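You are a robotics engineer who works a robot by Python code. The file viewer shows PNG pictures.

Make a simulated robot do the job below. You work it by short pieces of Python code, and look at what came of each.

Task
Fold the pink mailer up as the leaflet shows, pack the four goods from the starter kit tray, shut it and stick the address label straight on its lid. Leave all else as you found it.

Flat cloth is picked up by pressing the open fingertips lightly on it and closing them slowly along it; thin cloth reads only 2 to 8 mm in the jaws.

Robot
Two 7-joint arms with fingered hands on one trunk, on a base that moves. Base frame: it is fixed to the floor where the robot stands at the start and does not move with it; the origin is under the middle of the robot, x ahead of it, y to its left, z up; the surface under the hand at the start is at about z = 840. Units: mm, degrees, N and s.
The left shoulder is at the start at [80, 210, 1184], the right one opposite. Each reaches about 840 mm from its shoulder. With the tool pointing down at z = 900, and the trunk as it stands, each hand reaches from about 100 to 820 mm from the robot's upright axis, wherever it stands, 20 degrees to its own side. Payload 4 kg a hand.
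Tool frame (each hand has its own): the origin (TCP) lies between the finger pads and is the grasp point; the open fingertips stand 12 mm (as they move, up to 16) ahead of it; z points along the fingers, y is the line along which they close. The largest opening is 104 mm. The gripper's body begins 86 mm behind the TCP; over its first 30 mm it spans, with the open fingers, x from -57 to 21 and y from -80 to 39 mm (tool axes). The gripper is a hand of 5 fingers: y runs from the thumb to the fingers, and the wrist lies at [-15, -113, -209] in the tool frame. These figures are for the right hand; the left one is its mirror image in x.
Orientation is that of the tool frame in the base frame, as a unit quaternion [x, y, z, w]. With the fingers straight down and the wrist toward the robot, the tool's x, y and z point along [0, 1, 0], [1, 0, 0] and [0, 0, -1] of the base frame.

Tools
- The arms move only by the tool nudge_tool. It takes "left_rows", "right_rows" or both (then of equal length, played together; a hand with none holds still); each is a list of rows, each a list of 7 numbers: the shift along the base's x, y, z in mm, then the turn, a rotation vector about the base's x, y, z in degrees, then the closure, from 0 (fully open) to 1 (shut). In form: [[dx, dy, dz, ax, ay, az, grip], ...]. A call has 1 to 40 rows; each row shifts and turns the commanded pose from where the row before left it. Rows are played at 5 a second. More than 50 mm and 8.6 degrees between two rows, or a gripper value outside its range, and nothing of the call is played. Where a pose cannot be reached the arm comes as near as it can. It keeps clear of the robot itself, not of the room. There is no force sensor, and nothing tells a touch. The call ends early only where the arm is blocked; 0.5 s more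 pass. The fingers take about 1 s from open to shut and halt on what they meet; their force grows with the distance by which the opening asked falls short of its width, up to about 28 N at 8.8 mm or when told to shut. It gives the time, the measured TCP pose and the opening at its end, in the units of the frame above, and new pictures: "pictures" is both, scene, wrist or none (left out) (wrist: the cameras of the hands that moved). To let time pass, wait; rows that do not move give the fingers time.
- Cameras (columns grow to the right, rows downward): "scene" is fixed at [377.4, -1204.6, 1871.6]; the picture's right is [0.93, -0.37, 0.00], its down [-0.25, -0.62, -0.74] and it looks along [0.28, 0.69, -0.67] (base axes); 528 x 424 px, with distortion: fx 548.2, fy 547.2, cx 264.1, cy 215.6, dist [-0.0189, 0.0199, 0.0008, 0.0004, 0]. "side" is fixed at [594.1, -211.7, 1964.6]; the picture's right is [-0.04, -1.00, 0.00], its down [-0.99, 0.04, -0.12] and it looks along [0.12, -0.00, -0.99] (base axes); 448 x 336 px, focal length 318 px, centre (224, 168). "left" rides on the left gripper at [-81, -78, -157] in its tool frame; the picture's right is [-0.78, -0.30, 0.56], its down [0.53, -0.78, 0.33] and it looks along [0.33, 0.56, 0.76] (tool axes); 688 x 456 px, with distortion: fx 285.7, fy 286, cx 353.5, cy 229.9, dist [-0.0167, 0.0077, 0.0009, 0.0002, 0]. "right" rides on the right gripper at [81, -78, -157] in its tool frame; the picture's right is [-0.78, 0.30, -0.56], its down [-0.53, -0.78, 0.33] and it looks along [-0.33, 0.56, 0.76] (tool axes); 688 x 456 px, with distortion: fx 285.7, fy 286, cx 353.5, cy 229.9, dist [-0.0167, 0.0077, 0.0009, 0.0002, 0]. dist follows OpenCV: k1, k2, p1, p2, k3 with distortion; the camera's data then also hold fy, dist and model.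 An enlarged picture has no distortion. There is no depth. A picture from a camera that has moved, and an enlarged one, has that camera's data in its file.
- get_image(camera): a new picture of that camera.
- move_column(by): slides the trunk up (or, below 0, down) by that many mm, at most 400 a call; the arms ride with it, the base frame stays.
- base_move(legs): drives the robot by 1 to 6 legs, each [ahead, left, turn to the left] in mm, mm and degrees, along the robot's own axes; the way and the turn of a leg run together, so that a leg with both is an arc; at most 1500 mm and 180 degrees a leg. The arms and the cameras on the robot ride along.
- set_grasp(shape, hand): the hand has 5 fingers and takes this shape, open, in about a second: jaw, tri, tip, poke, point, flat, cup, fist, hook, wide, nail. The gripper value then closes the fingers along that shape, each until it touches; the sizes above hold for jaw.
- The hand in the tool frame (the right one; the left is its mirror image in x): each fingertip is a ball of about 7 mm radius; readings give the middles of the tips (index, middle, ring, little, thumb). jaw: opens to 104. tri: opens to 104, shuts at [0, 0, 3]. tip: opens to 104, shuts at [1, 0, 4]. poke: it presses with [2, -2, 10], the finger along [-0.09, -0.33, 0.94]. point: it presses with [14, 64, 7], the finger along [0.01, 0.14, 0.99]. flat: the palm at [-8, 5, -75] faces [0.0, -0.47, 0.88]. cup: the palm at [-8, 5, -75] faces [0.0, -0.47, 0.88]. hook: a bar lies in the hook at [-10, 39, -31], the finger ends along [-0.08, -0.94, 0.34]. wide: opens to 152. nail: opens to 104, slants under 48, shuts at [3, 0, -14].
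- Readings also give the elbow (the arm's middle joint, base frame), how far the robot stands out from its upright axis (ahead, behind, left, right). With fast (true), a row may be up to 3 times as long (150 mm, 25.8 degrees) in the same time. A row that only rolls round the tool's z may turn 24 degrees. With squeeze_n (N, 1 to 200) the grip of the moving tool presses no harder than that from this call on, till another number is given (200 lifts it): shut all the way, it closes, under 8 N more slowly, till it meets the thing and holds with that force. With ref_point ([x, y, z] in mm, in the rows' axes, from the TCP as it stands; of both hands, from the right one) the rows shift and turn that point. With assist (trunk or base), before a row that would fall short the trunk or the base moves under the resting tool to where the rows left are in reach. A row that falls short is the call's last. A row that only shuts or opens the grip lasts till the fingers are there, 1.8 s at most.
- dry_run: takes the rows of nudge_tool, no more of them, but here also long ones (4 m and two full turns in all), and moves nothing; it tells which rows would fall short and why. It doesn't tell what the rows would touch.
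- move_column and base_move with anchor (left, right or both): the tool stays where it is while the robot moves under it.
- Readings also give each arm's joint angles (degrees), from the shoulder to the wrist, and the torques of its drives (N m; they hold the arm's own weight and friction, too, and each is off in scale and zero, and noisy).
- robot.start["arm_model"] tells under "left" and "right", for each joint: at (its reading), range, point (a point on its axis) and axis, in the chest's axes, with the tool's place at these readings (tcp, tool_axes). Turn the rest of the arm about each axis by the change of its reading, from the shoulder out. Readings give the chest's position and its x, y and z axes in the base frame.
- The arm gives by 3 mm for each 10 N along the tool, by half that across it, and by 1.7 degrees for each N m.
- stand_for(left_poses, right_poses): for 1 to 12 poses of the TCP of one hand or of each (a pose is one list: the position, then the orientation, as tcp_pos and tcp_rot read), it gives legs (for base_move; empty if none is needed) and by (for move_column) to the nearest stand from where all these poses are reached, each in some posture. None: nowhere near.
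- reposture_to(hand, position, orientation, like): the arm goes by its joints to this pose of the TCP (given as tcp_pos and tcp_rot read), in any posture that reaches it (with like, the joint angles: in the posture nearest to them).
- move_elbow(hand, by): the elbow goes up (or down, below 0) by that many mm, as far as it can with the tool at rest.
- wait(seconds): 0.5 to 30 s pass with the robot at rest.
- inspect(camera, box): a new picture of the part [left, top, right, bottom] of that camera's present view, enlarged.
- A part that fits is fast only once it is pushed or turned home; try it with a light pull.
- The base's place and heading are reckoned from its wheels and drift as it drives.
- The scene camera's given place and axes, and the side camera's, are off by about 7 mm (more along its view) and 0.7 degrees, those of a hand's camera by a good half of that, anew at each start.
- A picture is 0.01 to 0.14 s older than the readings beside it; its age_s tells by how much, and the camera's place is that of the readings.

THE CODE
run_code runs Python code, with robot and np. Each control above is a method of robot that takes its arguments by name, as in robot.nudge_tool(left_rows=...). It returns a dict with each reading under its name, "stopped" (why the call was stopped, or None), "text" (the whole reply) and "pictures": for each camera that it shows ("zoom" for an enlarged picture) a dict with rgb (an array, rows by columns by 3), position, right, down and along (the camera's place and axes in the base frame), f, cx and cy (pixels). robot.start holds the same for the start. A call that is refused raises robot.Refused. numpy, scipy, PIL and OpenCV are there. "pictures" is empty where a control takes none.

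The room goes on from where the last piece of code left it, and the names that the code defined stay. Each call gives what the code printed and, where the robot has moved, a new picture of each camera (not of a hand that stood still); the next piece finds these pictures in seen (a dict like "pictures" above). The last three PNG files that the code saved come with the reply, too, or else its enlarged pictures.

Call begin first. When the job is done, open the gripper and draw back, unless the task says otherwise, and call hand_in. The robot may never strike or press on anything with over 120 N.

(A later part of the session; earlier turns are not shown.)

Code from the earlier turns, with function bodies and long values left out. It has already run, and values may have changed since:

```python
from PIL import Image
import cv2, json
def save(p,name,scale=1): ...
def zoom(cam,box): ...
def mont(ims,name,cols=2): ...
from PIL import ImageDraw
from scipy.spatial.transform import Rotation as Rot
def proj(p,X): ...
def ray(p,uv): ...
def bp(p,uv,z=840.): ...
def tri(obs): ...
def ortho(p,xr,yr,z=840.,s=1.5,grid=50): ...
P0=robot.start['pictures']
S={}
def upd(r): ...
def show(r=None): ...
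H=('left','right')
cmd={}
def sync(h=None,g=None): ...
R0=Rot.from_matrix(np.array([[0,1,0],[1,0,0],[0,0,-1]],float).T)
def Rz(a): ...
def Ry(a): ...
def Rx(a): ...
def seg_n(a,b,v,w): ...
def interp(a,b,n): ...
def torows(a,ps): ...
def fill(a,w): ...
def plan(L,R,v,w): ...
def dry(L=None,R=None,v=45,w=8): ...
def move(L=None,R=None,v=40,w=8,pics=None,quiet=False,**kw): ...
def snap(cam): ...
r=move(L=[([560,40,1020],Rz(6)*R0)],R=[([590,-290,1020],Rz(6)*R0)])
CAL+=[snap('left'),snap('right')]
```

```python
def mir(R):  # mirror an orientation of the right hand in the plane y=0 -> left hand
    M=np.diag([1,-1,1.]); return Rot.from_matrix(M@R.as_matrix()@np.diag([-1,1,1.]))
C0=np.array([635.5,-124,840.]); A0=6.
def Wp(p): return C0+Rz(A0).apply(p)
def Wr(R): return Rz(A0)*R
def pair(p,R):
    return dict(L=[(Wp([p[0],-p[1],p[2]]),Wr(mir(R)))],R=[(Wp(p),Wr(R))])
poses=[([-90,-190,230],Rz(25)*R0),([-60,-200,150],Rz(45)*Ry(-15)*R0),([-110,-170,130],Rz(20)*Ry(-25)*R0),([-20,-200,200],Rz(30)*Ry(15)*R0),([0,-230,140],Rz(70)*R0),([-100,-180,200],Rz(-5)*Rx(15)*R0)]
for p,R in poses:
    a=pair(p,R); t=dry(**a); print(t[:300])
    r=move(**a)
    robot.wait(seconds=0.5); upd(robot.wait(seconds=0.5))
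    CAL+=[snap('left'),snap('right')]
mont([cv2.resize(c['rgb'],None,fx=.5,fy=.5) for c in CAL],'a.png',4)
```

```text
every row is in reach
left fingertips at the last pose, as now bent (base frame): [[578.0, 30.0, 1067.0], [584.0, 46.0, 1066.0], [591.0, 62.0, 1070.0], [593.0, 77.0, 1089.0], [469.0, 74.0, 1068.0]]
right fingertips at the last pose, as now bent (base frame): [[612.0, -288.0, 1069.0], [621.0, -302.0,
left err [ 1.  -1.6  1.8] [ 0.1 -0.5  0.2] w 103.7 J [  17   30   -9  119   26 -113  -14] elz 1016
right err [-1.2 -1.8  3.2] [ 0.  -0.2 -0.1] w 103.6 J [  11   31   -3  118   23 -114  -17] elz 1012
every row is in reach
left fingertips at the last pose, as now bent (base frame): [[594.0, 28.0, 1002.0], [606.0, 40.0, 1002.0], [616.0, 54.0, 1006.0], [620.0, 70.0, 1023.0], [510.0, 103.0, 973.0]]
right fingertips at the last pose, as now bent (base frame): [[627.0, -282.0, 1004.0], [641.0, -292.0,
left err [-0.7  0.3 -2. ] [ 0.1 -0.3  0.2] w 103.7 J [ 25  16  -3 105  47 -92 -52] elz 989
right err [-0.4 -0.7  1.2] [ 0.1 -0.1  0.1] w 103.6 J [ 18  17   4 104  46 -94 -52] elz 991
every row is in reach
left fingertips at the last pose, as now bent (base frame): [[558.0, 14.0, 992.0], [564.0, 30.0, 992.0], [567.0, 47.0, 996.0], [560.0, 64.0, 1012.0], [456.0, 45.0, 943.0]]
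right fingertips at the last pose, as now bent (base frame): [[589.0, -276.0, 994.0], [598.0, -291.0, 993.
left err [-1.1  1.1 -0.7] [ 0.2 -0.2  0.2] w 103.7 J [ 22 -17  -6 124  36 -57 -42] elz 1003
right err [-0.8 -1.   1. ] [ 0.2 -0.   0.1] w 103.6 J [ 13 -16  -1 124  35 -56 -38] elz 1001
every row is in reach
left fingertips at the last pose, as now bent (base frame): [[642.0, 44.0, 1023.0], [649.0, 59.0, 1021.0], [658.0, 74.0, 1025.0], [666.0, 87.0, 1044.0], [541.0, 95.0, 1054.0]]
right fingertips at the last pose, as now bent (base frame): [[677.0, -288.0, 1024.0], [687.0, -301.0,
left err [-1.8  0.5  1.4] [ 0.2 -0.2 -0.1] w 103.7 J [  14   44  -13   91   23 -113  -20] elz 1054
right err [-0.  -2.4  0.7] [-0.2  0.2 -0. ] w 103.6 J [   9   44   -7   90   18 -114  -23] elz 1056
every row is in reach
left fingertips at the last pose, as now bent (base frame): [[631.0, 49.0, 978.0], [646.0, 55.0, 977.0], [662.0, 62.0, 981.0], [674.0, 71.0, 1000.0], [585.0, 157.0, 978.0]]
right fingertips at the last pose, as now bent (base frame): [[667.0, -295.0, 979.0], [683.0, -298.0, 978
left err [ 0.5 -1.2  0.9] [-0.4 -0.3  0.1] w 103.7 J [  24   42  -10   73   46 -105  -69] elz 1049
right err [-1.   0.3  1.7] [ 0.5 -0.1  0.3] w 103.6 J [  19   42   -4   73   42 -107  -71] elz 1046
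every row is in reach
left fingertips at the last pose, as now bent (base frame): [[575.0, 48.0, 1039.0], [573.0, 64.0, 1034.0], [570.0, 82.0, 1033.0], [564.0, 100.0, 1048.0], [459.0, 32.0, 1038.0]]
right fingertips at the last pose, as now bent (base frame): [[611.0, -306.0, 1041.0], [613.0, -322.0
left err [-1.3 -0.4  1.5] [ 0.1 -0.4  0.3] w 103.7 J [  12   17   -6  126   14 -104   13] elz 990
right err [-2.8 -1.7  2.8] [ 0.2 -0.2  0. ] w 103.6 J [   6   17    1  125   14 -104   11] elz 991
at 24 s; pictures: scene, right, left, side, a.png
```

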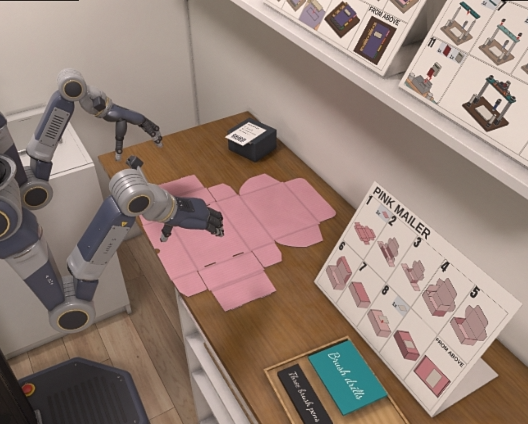

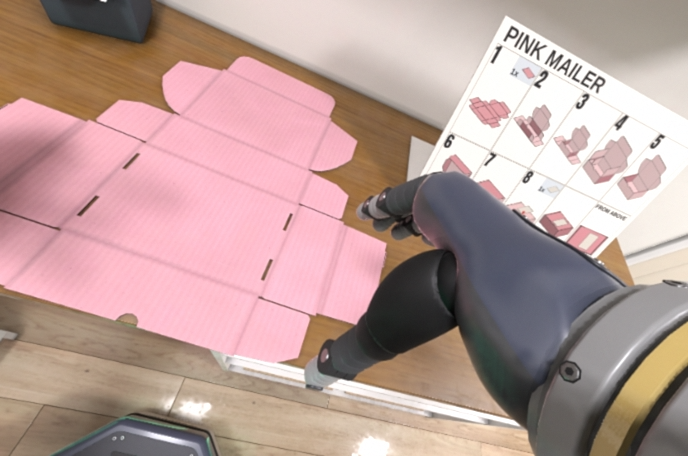

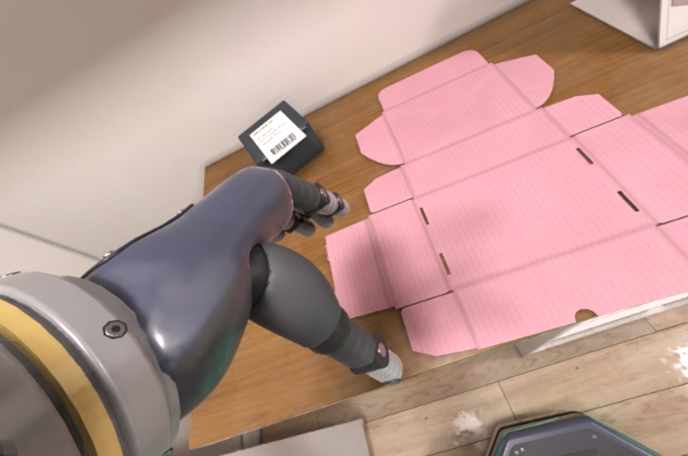

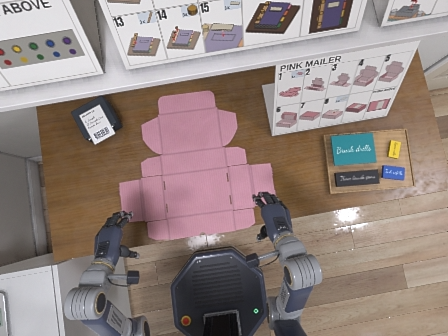

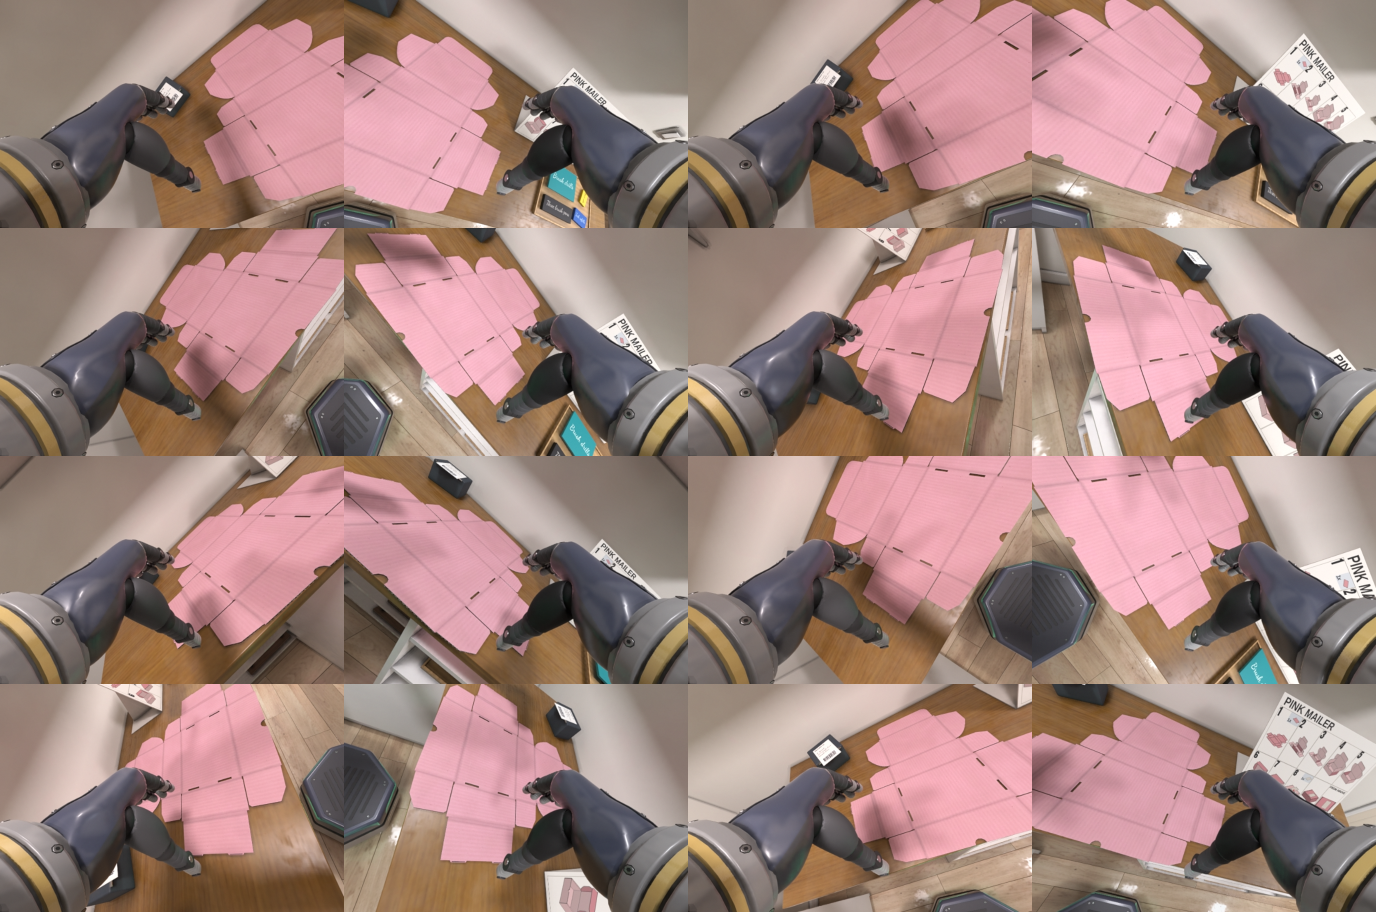

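```python
move(**pair([-130,-330,200],R0),quiet=True)
def orthoW(p,xr,yr,z=2.,s=2.,T=None):
    xs=xr[1]-(np.arange(int((xr[1]-xr[0])*s))+.0)/s; ys=yr[1]-(np.arange(int((yr[1]-yr[0])*s))+.0)/s
    Y,X=np.meshgrid(ys,xs); P=np.stack([X,Y,np.full_like(X,z)],-1).reshape(-1,3)
    P=(T or Wp)(P).reshape(X.shape+(3,))
    uv=proj(p,P).astype(np.float32)
    im=cv2.remap(p['rgb'],uv[...,0],uv[...,1],cv2.INTER_CUBIC)
    ok=(uv[...,0]>2)&(uv[...,0]<p['rgb'].shape[1]-3)&(uv[...,1]>2)&(uv[...,1]<p['rgb'].shape[0]-3)
    return im,ok
def gridim(im,xr,yr,s,g=50):
    I=Image.fromarray(im); D=ImageDraw.Draw(I,'RGBA')
    for x in range(int(np.ceil(xr[0]/g))*g,int(xr[1]),g):
        r=(xr[1]-x)*s; D.line([0,r,I.width,r],fill=(0,255,255,60)); D.text((2,r),str(x),fill=(255,255,0,255))
    for y in range(int(np.ceil(yr[0]/g))*g,int(yr[1]),g):
        c=(yr[1]-y)*s; D.line([c,0,c,I.height],fill=(0,255,255,60)); D.text((c+2,2),str(y),fill=(255,255,0,255))
    return np.array(I)
XR=(-170,410);YR=(-300,300)
tiles=[zoom('side',[x,y,x+96,y+72]) for x in(108,190) for y in(82,128,176)]
acc=0;wt=0
for t in tiles:
    im,ok=orthoW(t,XR,YR); w=cv2.distanceTransform(ok.astype(np.uint8),cv2.DIST_L2,3)[...,None]; acc=acc+im*w; wt=wt+w
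TPL=(acc/np.maximum(wt,1e-6)).astype(np.uint8)
save(gridim(TPL,XR,YR,2),'a.png')
print({k:v for k,v in tiles[0].items() if k!='rgb'})
```

```text
left err [-2.2 -2.6  1.4] [ 0.2 -0.1  0. ] w 103.7 J [  33   21    0  123   20 -110  -20] elz 993
right err [ 1.2 -1.4  3.8] [ 0.1 -0.2 -0.2] w 103.6 J [  24   22    9  122   17 -111  -22] elz 999
{'position': array([ 594.1, -211.7, 1964.6]), 'right': array([-0.0367, -0.9993,  0.    ]), 'down': array([-0.9916,  0.0365, -0.1239]), 'along': array([ 0.1238, -0.0046, -0.9923]), 'f': 1485.3, 'cx': 541.3, 'cy': 401.3, 'age_s': 0.113}
at 25 s; pictures: scene, right, left, side, a.png
```

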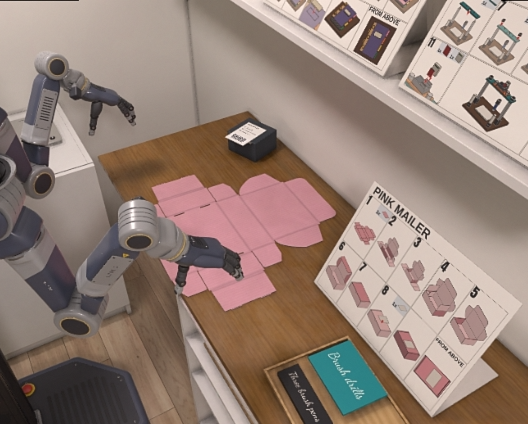

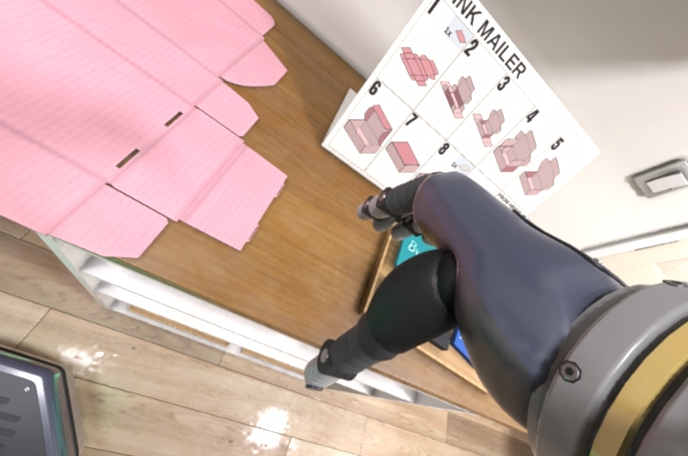

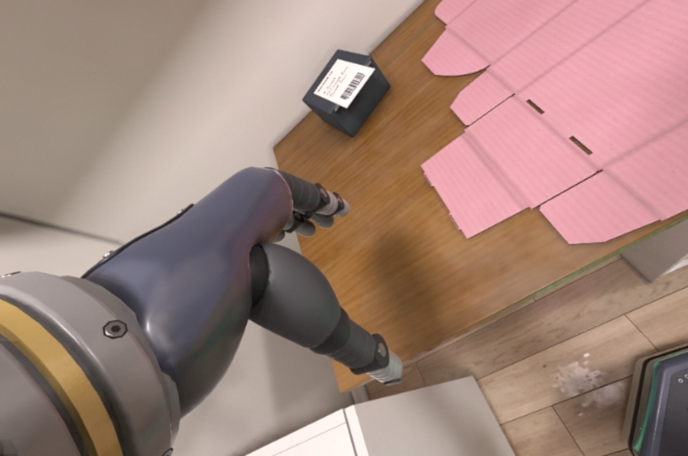

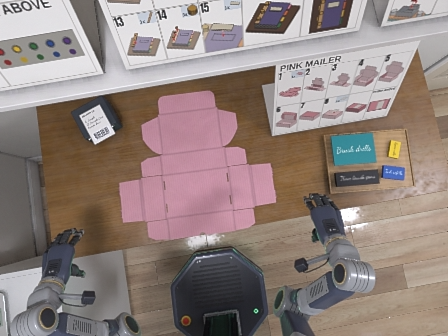

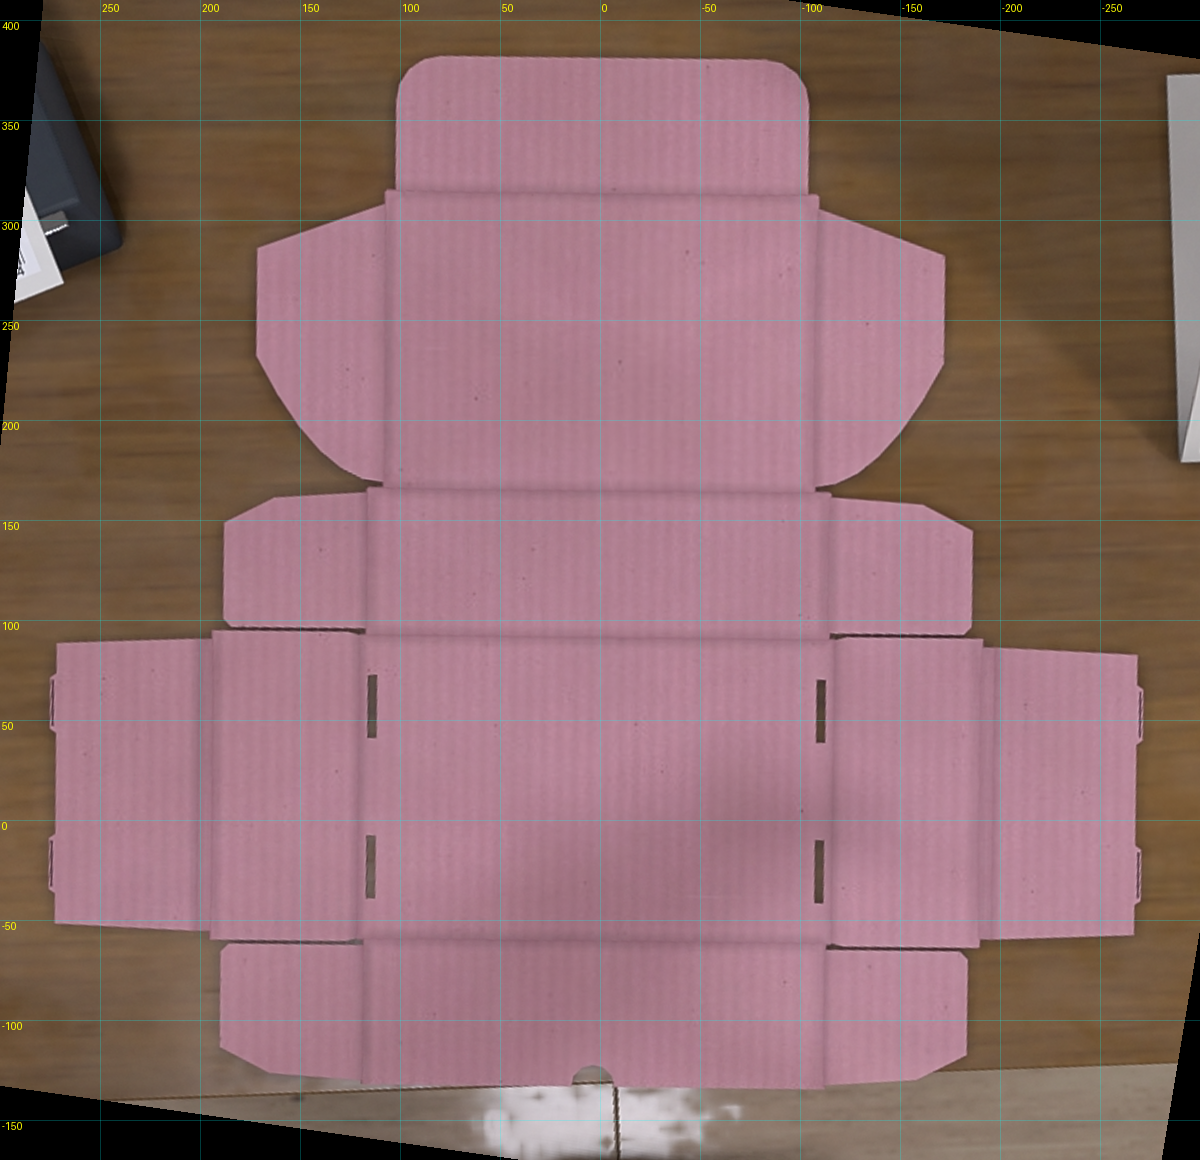

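```python
from scipy.optimize import least_squares
FE=np.array([(372,706),(821,711),(370,867),(819,872),(57,644),(55,923),(1137,655),(1134,935),(257,249),(945,256),(224,522),(973,531),(221,1047),(966,1055),(592,1066),(390,198),(814,202),(383,485),(816,488),(220,630),(975,638),(218,940),(972,950),(410,70),(795,74)],float)
def pk(im):
    f=im.astype(np.float32); return cv2.GaussianBlur(f[...,2]+0.5*(f[...,2]-f[...,1]),(0,0),1.2)
TP=pk(TPL)
def px2W(u,v): return np.array([XR[1]-v/2,YR[1]-u/2,2.])
def match(p,off=(0,0),sr=60):
    im,ok=orthoW(p,XR,YR); A=pk(im); out={}
    pad=120; A=np.pad(A,pad); okp=np.pad(ok,pad); Tp=np.pad(TP,pad,mode='edge')
    for i,(u,v) in enumerate(FE.astype(int)):
        h=44 if i<4 else 34
        t=Tp[v+pad-h:v+pad+h+1,u+pad-h:u+pad+h+1]
        uu,vv=u+off[0]+pad,v+off[1]+pad
        a=A[vv-h-sr:vv+h+sr+1,uu-h-sr:uu+h+sr+1]
        if a.shape!=(2*(h+sr)+1,)*2: continue
        m=cv2.matchTemplate(a,t,cv2.TM_CCOEFF_NORMED); _,sc,_,l=cv2.minMaxLoc(m)
        U,V=uu+l[0]-sr,vv+l[1]-sr
        if sc>0.85 and 0<l[0]<2*sr and 0<l[1]<2*sr and okp[V-h:V+h,U-h:U+h].all():
            out[i]=proj(p,Wp(px2W(U-pad,V-pad)))
    return out
CAL+=[snap('left'),snap('right')]
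zsc=zoom('scene',[130,165,345,320]); zsc['cam']='scene'
zsd=zoom('side',[100,80,300,250]); zsd['cam']='side'
OBS=[(p,match(p,(4,30),30)) for p in CAL]+[(zsc,match(zsc,(50,40),40)),(zsd,match(zsd,(0,0),20))]
print([len(o) for p,o in OBS])
def corr(p,x):
    q=dict(p); B=np.stack([p['right'],p['down'],p['along']],1)
    q['position']=p['position']+B@x[:3]; B2=B@Rot.from_rotvec(np.radians(x[3:6])).as_matrix()
    q['right'],q['down'],q['along']=B2.T; return q
cams=['left','right','scene','side']
X0=np.array([Wp(px2W(u,v)) for u,v in FE])
def unpack(x):
    cc={c:x[6*i:6*i+6] for i,c in enumerate(cams)}
    X=np.c_[x[25:25+2*len(FE)].reshape(-1,2),np.full(len(FE),x[24])]
    return cc,X,x[25+2*len(FE):].reshape(-1,6)
def res(x):
    cc,X,vv=unpack(x); R=[]
    for k,(p,o) in enumerate(OBS):
        q=corr(p,cc[p['cam']]+vv[k]); ids=list(o)
        if ids: R.append(((proj(q,X[ids])-np.array([o[i] for i in ids]))/(0.6 if p['cam'] in H else 1.)).ravel())
    for c in cams: R.append(cc[c]/(np.array([4,4,4,.4,.4,.4]) if c in H else np.array([7,7,14,.7,.7,.7])))
    R.append((vv/np.array([.7,.7,.7,.1,.1,.1])).ravel())
    return np.concatenate(R)
x0=np.r_[np.zeros(24),842,X0[:,:2].ravel(),np.zeros(6*len(OBS))]
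sol=least_squares(res,x0,loss='soft_l1')
CC,XF,vv=unpack(sol.x)
print({c:np.round(v,2) for c,v in CC.items()}); print('z',sol.x[24],'rms',np.sqrt(np.mean(sol.fun**2)),np.median(abs(sol.fun)))
print(np.round(vv,2)); print(np.round(XF,1))
```

```text
[16, 18, 12, 14, 20, 20, 10, 20, 8, 20, 14, 17, 7, 15, 19, 19, 11, 11, 19, 25]
{'left': array([ 0.3 ,  3.24, -1.41, -0.28,  0.05,  0.03]), 'right': array([ 1.67,  1.71, -2.75, -0.02,  0.08,  0.09]), 'scene': array([-0.9 ,  0.33, -3.8 ,  0.62, -0.05,  0.24]), 'side': array([ 2.81,  2.37,  2.59, -0.6 ,  0.32, -0.25])}
z 844.2954578336746 rms 0.9180863311091063 0.1363896526468693
[[ 0.12  0.22  0.16 -0.08  0.    0.  ]
 [-0.33 -0.26  0.57  0.02 -0.02 -0.01]
 [ 0.56  0.01 -0.07 -0.02  0.06 -0.02]
 [ 0.16  0.19 -0.23 -0.01  0.02  0.01]
 [ 0.06 -0.04  0.49 -0.01 -0.    0.  ]
 [-0.02  0.35 -0.13 -0.07 -0.01 -0.  ]
 [-0.65  0.12 -0.65  0.06  0.02  0.01]
 [ 0.39 -0.63 -0.11  0.09  0.05  0.03]
 [ 0.12  0.15 -0.2  -0.01 -0.03 -0.01]
 [-0.07  0.22  0.63 -0.03 -0.01 -0.05]
 [-0.33 -0.06 -0.02 -0.02 -0.05 -0.04]
 [ 0.29 -0.07 -1.17  0.04  0.04  0.07]
 [ 0.21 -0.25 -0.1   0.03  0.04 -0.01]
 [-0.33  0.16  0.02 -0.04 -0.05 -0.01]
 [-0.3  -0.1   0.33 -0.01 -0.06  0.05]
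 [-0.08 -0.12 -0.04  0.01 -0.01  0.01]
 [ 0.13  0.02 -0.04  0.03  0.03  0.02]
 [ 0.05  0.08  0.1   0.01  0.01 -0.03]
 [-0.01  0.   -0.01  0.01 -0.    0.  ]
 [ 0.03  0.02  0.01 -0.01  0.01 -0.  ]]
[[ 6.650e+02 -1.470e+01  8.443e+02]
 [ 6.868e+02 -2.368e+02  8.443e+02]
 [ 5.855e+02 -2.230e+01  8.443e+02]
 [ 6.070e+02 -2.446e+02  8.443e+02]
 [ 6.789e+02  1.443e+02  8.443e+02]
 [ 5.408e+02  1.308e+02  8.443e+02]
 [ 7.319e+02 -3.901e+02  8.443e+02]
 [ 5.932e+02 -4.037e+02  8.443e+02]
 [ 8.841e+02  6.610e+01  8.443e+02]
 [ 9.177e+02 -2.733e+02  8.443e+02]
 [ 7.482e+02  6.810e+01  8.443e+02]
 [ 7.840e+02 -3.025e+02  8.443e+02]
 [ 4.883e+02  4.200e+01  8.443e+02]
 [ 5.246e+02 -3.275e+02  8.443e+02]
 [ 4.990e+02 -1.423e+02  8.443e+02]
 [ 9.161e+02  3.300e+00  8.443e+02]
 [ 9.373e+02 -2.059e+02  8.443e+02]
 [ 7.745e+02 -8.500e+00  8.443e+02]
 [ 7.965e+02 -2.222e+02  8.443e+02]
 [ 6.944e+02  6.460e+01  8.443e+02]
 [ 7.313e+02 -3.090e+02  8.443e+02]
 [ 5.412e+02  4.910e+01  8.443e+02]
 [ 5.768e+02 -3.246e+02  8.443e+02]
 [ 9.804e+02  2.000e-01  8.443e+02]
 [ 9.992e+02 -1.897e+02  8.443e+02]]
at 25 s; pictures: 088_zoom.png, 089_zoom.png
```

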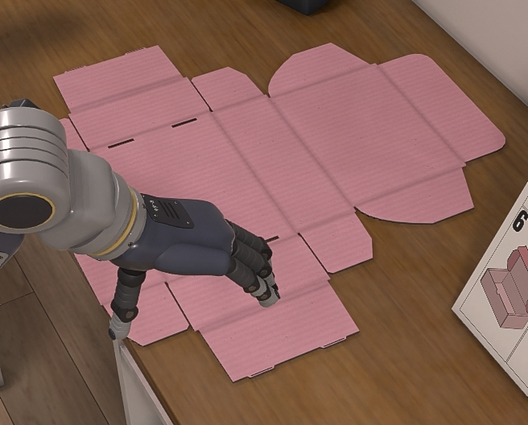

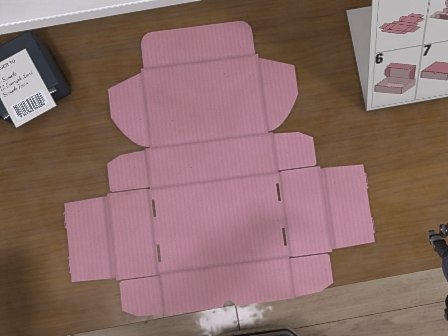

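```python
_zoom0=zoom; _snap0=snap
def fix(p,cam):
    q=corr(p,CC[cam]); q['cam']=cam; return q
def zoom(cam,box): return fix(_zoom0(cam,box),cam)
def snap(cam): return fix(_snap0(cam),cam)
C0=np.array([636.1,-129.6,842.]); A0=5.565
def toW(P): return Rz(-A0).apply(np.asarray(P,float)-C0)
print(np.round(toW(XF),1))
acc=0;wt=0
for t in tiles:
    im,ok=orthoW(fix(t,'side'),(-160,380),(-290,10),z=2.3,s=3); w=cv2.distanceTransform(ok.astype(np.uint8),cv2.DIST_L2,3)[...,None]; acc=acc+im*w; wt=wt+w
T3=(acc/np.maximum(wt,1e-6)).astype(np.uint8)
save(gridim(T3,(-160,380),(-290,10),3,g=20),'a.png')
mont([zoom('right',[215,150,315,260])['rgb'],zoom('right',[90,90,240,230])['rgb'],zoom('left',[405,140,505,245])['rgb'],zoom('scene',[215,275,285,320])['rgb']],'b.png')
```

```text
[[  39.9  111.6    2.3]
 [  40.1 -111.6    2.3]
 [ -40.   111.7    2.3]
 [ -40.1 -111.7    2.3]
 [  69.1  268.4    2.3]
 [ -69.6  268.4    2.3]
 [  70.  -268.6    2.3]
 [ -69.3 -268.6    2.3]
 [ 265.8  170.7    2.3]
 [ 266.4 -170.3    2.3]
 [ 130.8  185.9    2.3]
 [ 130.4 -186.4    2.3]
 [-130.5  185.1    2.3]
 [-130.2 -186.1    2.3]
 [-137.7    0.7    2.3]
 [ 291.6  105.1    2.3]
 [ 292.4 -105.1    2.3]
 [ 149.5  107.1    2.3]
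 [ 150.7 -107.7    2.3]
 [  76.9  187.7    2.3]
 [  77.4 -187.8    2.3]
 [ -77.1  187.1    2.3]
 [ -77.9 -188.3    2.3]
 [ 355.3   95.8    2.3]
 [ 355.6  -95.     2.3]]
at 25 s; pictures: a.png, b.png
```

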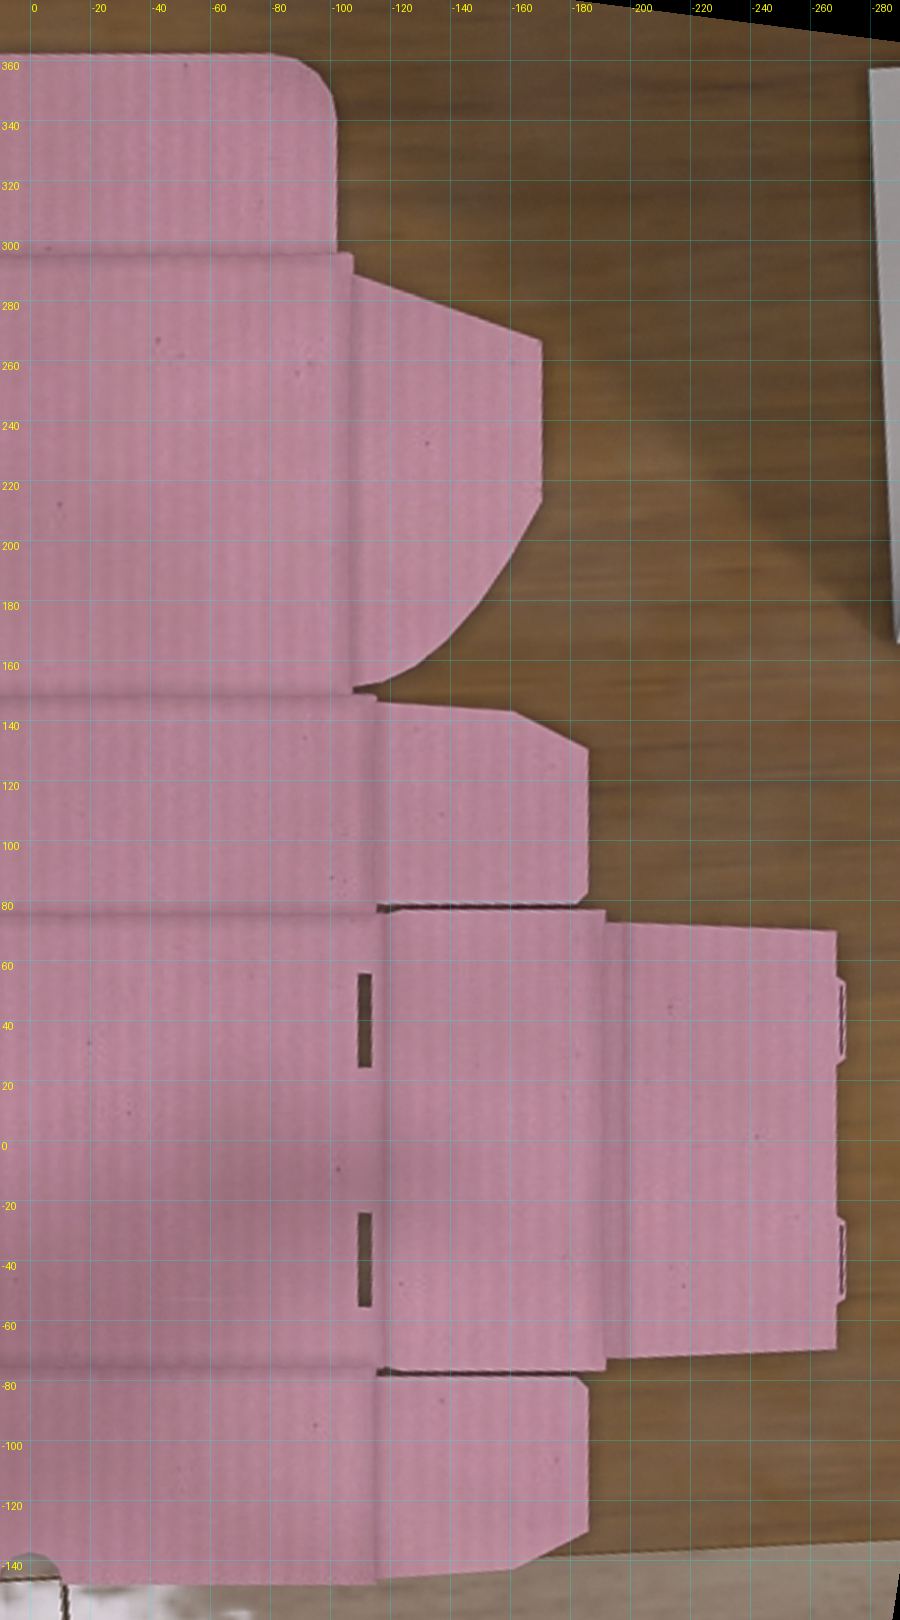

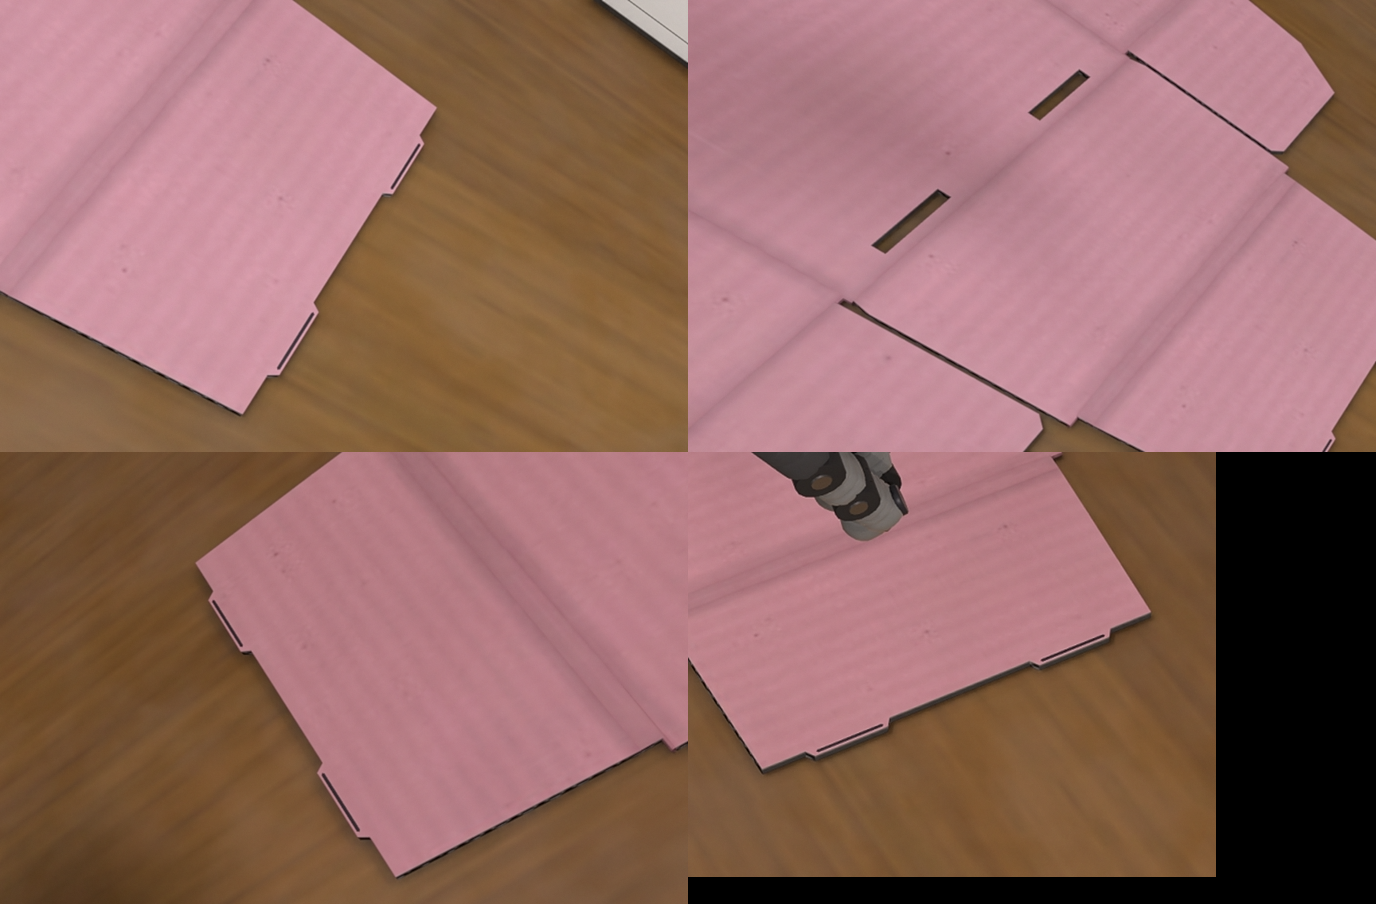

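```python
def tcp(h): return np.array(S[h+'_tcp_pos'],float),Rot.from_quat(S[h+'_tcp_rot'])
def shape(h,s):
    r=upd(robot.set_grasp(shape=s,hand=h)); cmd[h][2]=0.; return r
def grip(h,g,**kw):
    r=upd(robot.nudge_tool(**{h+'_rows':[[0,0,0,0,0,0,g]]},**kw)); cmd[h][2]=g; return r
def boxfor(cam,pts,m=4):
    p=fix(P0[cam],cam) if cam not in H else snap(cam)
    uv=proj(p,pts); Hh,Ww=p['rgb'].shape[:2]
    return [max(0,uv[:,0].min()-m),max(0,uv[:,1].min()-m),min(Ww,uv[:,0].max()+m),min(Hh,uv[:,1].max()+m)]
pp=np.array([540,-400,1100.]); d=pp-P0['scene']['position']; d/=np.linalg.norm(d)
yy=np.array([1,0,0.])-d*d[0]; yy/=np.linalg.norm(yy)
Rv=Rot.from_matrix(np.stack([d,yy,np.cross(d,yy)],1))
print(dry(R=[(pp,Rv)])[:200])
move(R=[(pp,Rv)])
def profile(h,cam='scene',x=0,s=1.6):
    p,R=tcp(h); yr=(-130,130);zr=(-170,40)
    z=zoom(cam,boxfor(cam,p+R.apply([[x,a,b] for a in yr for b in zr])))
    T=lambda Q: p+R.apply(np.c_[np.full(len(Q),x),-Q[:,1],-Q[:,0]])
    im,_=orthoW(z,(-40,170),(-130,130),s=s,T=T)
    return gridim(im,(-40,170),(-130,130),s,g=20)
ims=[];TIPS={}
for sname,g in [('jaw',0),('jaw',1),('tri',1),('tip',1),('poke',0),('point',0),('flat',0),('fist',0),('hook',0),('nail',0),('nail',0.7),('nail',1)]:
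    if S['right_shape']!=sname: shape('right',sname)
    if g: grip('right',g)
    print(sname,g,S['right_width'],S['right_fingertips']); TIPS[sname,g]=S['right_fingertips']
    im=profile('right'); cv2.putText(im,f'{sname} {g}',(40,320),0,0.8,(255,255,255),2); ims.append(im)
mont(ims[:6],'a.png',3); mont(ims[6:],'b.png',3)
```

```text
every row is in reach
right fingertips at the last pose, as now bent (base frame): [[597.0, -404.0, 1101.0], [596.0, -417.0, 1113.0], [593.0, -426.0, 1127.0], [589.0, -424.0, 1151.0], [480.0, -396.0, 
right err [-1.2  1.8  1.7] [-0.1  0.   0.2] w 103.6 J [  -2   24  -25  121  -53 -114  -11] elz 1002
jaw 0 103.6 [[6.0, 57.8, 3.0], [-11.0, 59.2, 4.1], [-27.5, 59.1, -0.4], [-42.9, 57.2, -19.5], [-0.1, -59.3, 1.4]]
jaw 1 0.2 [[6.1, 2.9, 3.8], [-11.6, 2.3, 3.0], [-26.8, 3.9, 0.4], [-43.5, 6.0, -12.7], [0.2, -6.2, 2.8]]
tri 1 31.6 [[9.2, 56.3, 4.2], [-9.2, 3.5, 4.1], [-24.8, -7.1, -55.1], [-35.8, -8.4, -61.6], [0.6, -14.0, 3.1]]
tip 1 0.0 [[2.1, 4.0, 4.6], [-8.1, -3.7, -48.0], [-24.8, -7.1, -55.1], [-35.8, -8.4, -61.6], [-0.4, -6.1, 2.8]]
poke 0 0.0 [[2.1, 4.0, 4.6], [-7.3, -2.6, -45.2], [-25.0, -5.7, -52.5], [-38.3, -9.5, -56.4], [10.4, 0.1, -38.9]]
point 0 0.0 [[13.8, 63.7, -0.8], [-9.4, -7.8, -54.7], [-24.8, -11.0, -57.3], [-38.1, -11.0, -60.9], [17.7, 32.9, -26.7]]
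flat 0 0.0 [[11.4, 95.6, -23.7], [-10.5, 100.0, -12.5], [-31.7, 88.8, -15.2], [-53.2, 65.5, -27.7], [40.9, 56.8, -47.2]]
fist 0 0.0 [[6.9, -3.6, -53.5], [-10.1, -7.6, -52.2], [-24.4, -11.4, -57.0], [-37.9, -11.0, -63.0], [32.2, 31.0, -21.9]]
hook 0 40.0 [[7.7, 36.2, -15.3], [-9.6, 38.8, -8.3], [-28.1, 33.0, -14.9], [-47.4, 23.9, -29.3], [48.7, 47.9, -40.6]]
nail 0 93.6 [[-0.3, 57.2, 2.0], [-9.7, -2.1, -42.1], [-25.7, -7.2, -53.0], [-37.2, -7.9, -58.3], [6.4, -53.8, 3.7]]
nail 0.7 30.6 [[1.5, 21.5, -14.1], [-8.6, -3.9, -47.2], [-24.7, -7.8, -54.5], [-36.6, -7.9, -61.8], [2.6, -22.8, -15.2]]
nail 1 0.2 [[4.2, 5.0, -13.6], [-8.6, -3.9, -47.2], [-25.2, -7.1, -55.7], [-36.6, -7.9, -61.8], [2.2, -6.5, -13.9]]
at 54 s; pictures: scene, right, side, a.png, b.png
```

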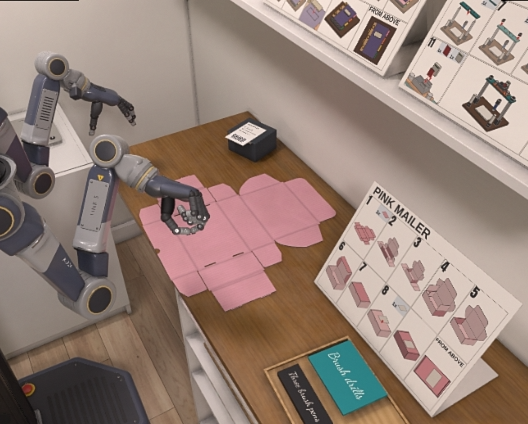

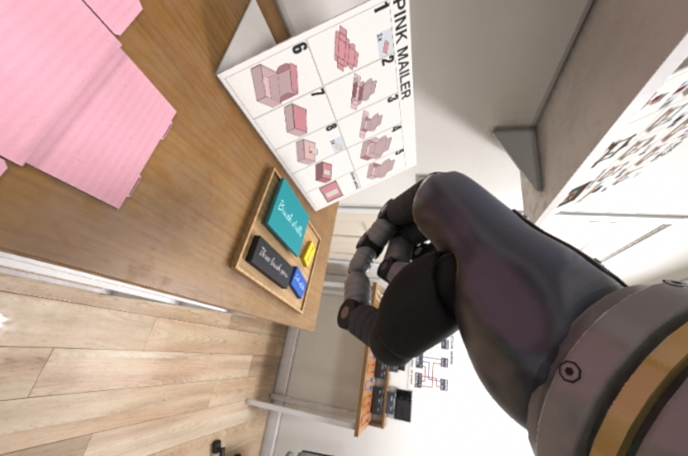

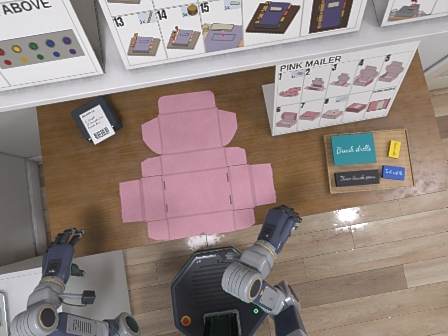

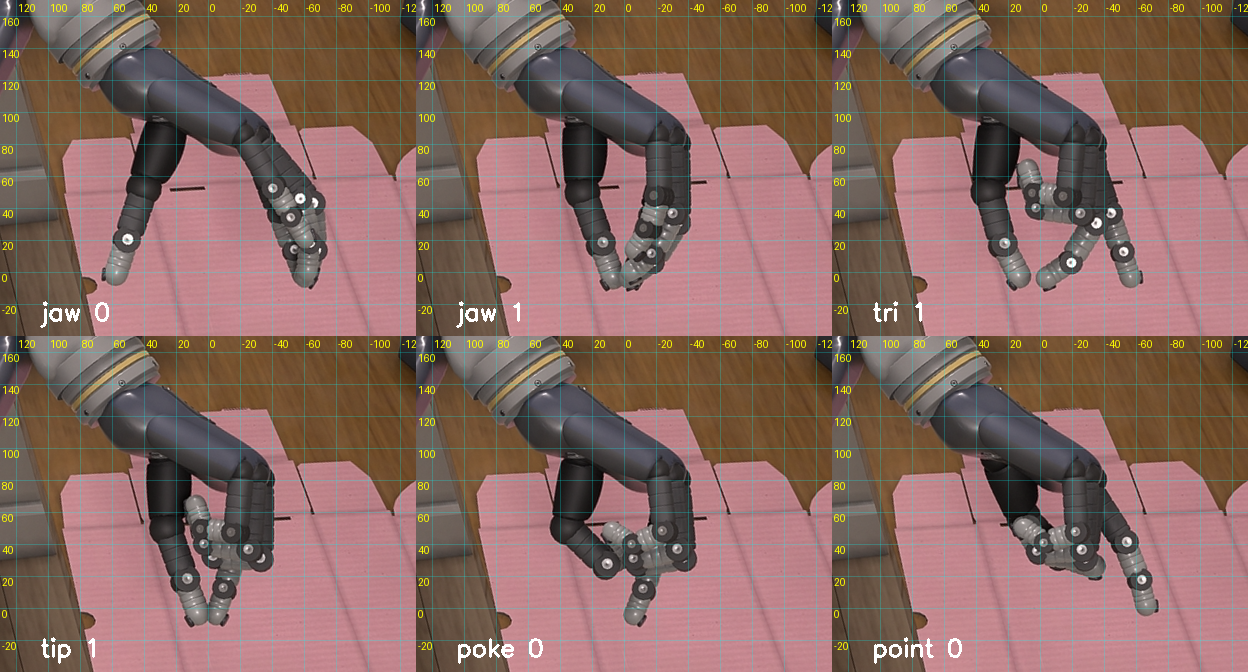

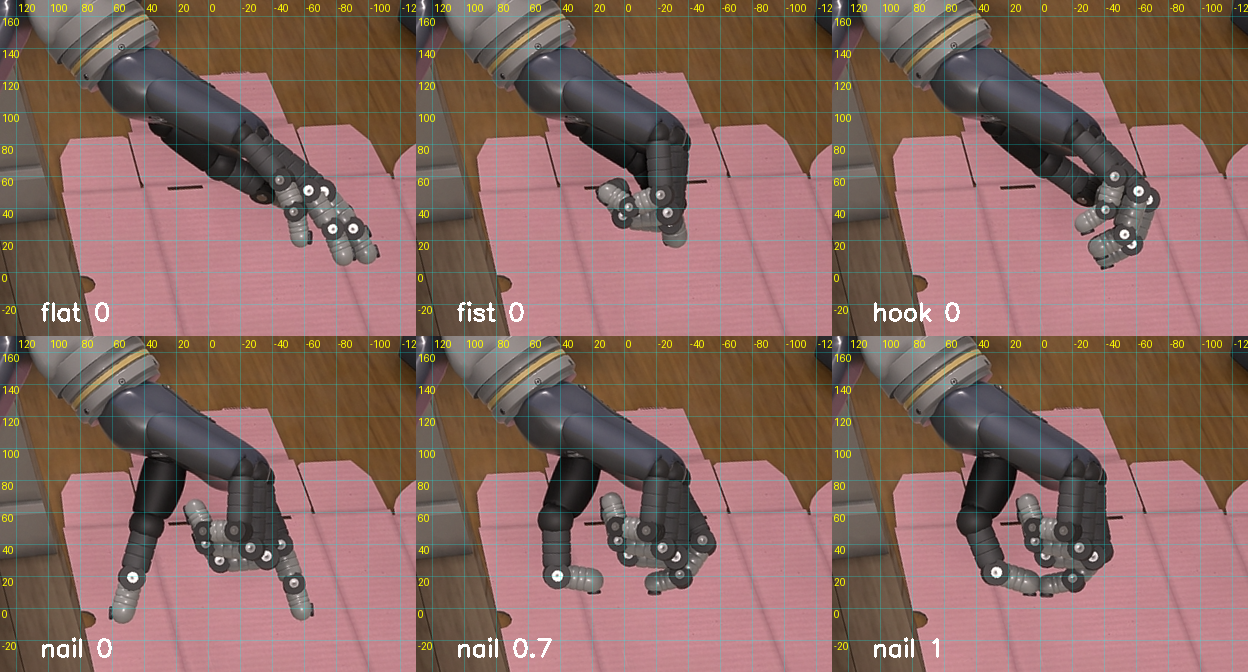

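```python
def prof2(h,yr,zr,cam='scene',x=0,s=8,g=10):
    p,R=tcp(h)
    z=zoom(cam,boxfor(cam,p+R.apply([[x,a,b] for a in yr for b in zr]),m=2))
    T=lambda Q: p+R.apply(np.c_[np.full(len(Q),x),-Q[:,1],-Q[:,0]])
    xr=(-zr[1],-zr[0]); y2=(-yr[1],-yr[0])
    im,_=orthoW(z,xr,y2,s=s,T=T)
    im=(255*(im/255.)**0.7).astype(np.uint8)
    return gridim(im,xr,y2,s,g=g)
ims=[]
for g in (0.85,0.6,0.5,0.4):
    grip('right',g); print(g,S['right_width'],S['right_fingertips'])
    ims.append(prof2('right',(-55,60),(-45,15),x=2,s=6))
mont(ims,'a.png',2)
grip('right',0.6)
mont([zoom('right',[300,200,420,380])['rgb']],'b.png',1)
```

```text
0.85 15.5 [[3.4, 15.3, -14.1], [-8.6, -3.9, -47.2], [-25.2, -7.1, -55.7], [-36.6, -7.9, -61.8], [1.9, -16.4, -14.7]]
0.6 41.3 [[0.9, 27.2, -13.8], [-8.6, -3.9, -47.2], [-25.2, -7.1, -55.7], [-36.6, -7.9, -61.8], [2.4, -29.4, -14.4]]
0.5 52.2 [[0.0, 32.2, -11.1], [-8.6, -3.9, -47.2], [-25.2, -7.1, -55.7], [-36.6, -7.9, -61.8], [0.2, -33.9, -11.7]]
0.4 61.8 [[-0.4, 38.1, -3.2], [-8.6, -3.9, -47.2], [-25.2, -7.1, -55.7], [-36.6, -7.9, -61.8], [-0.8, -38.7, -5.0]]
at 59 s; pictures: scene, right, side, a.png, b.png
```

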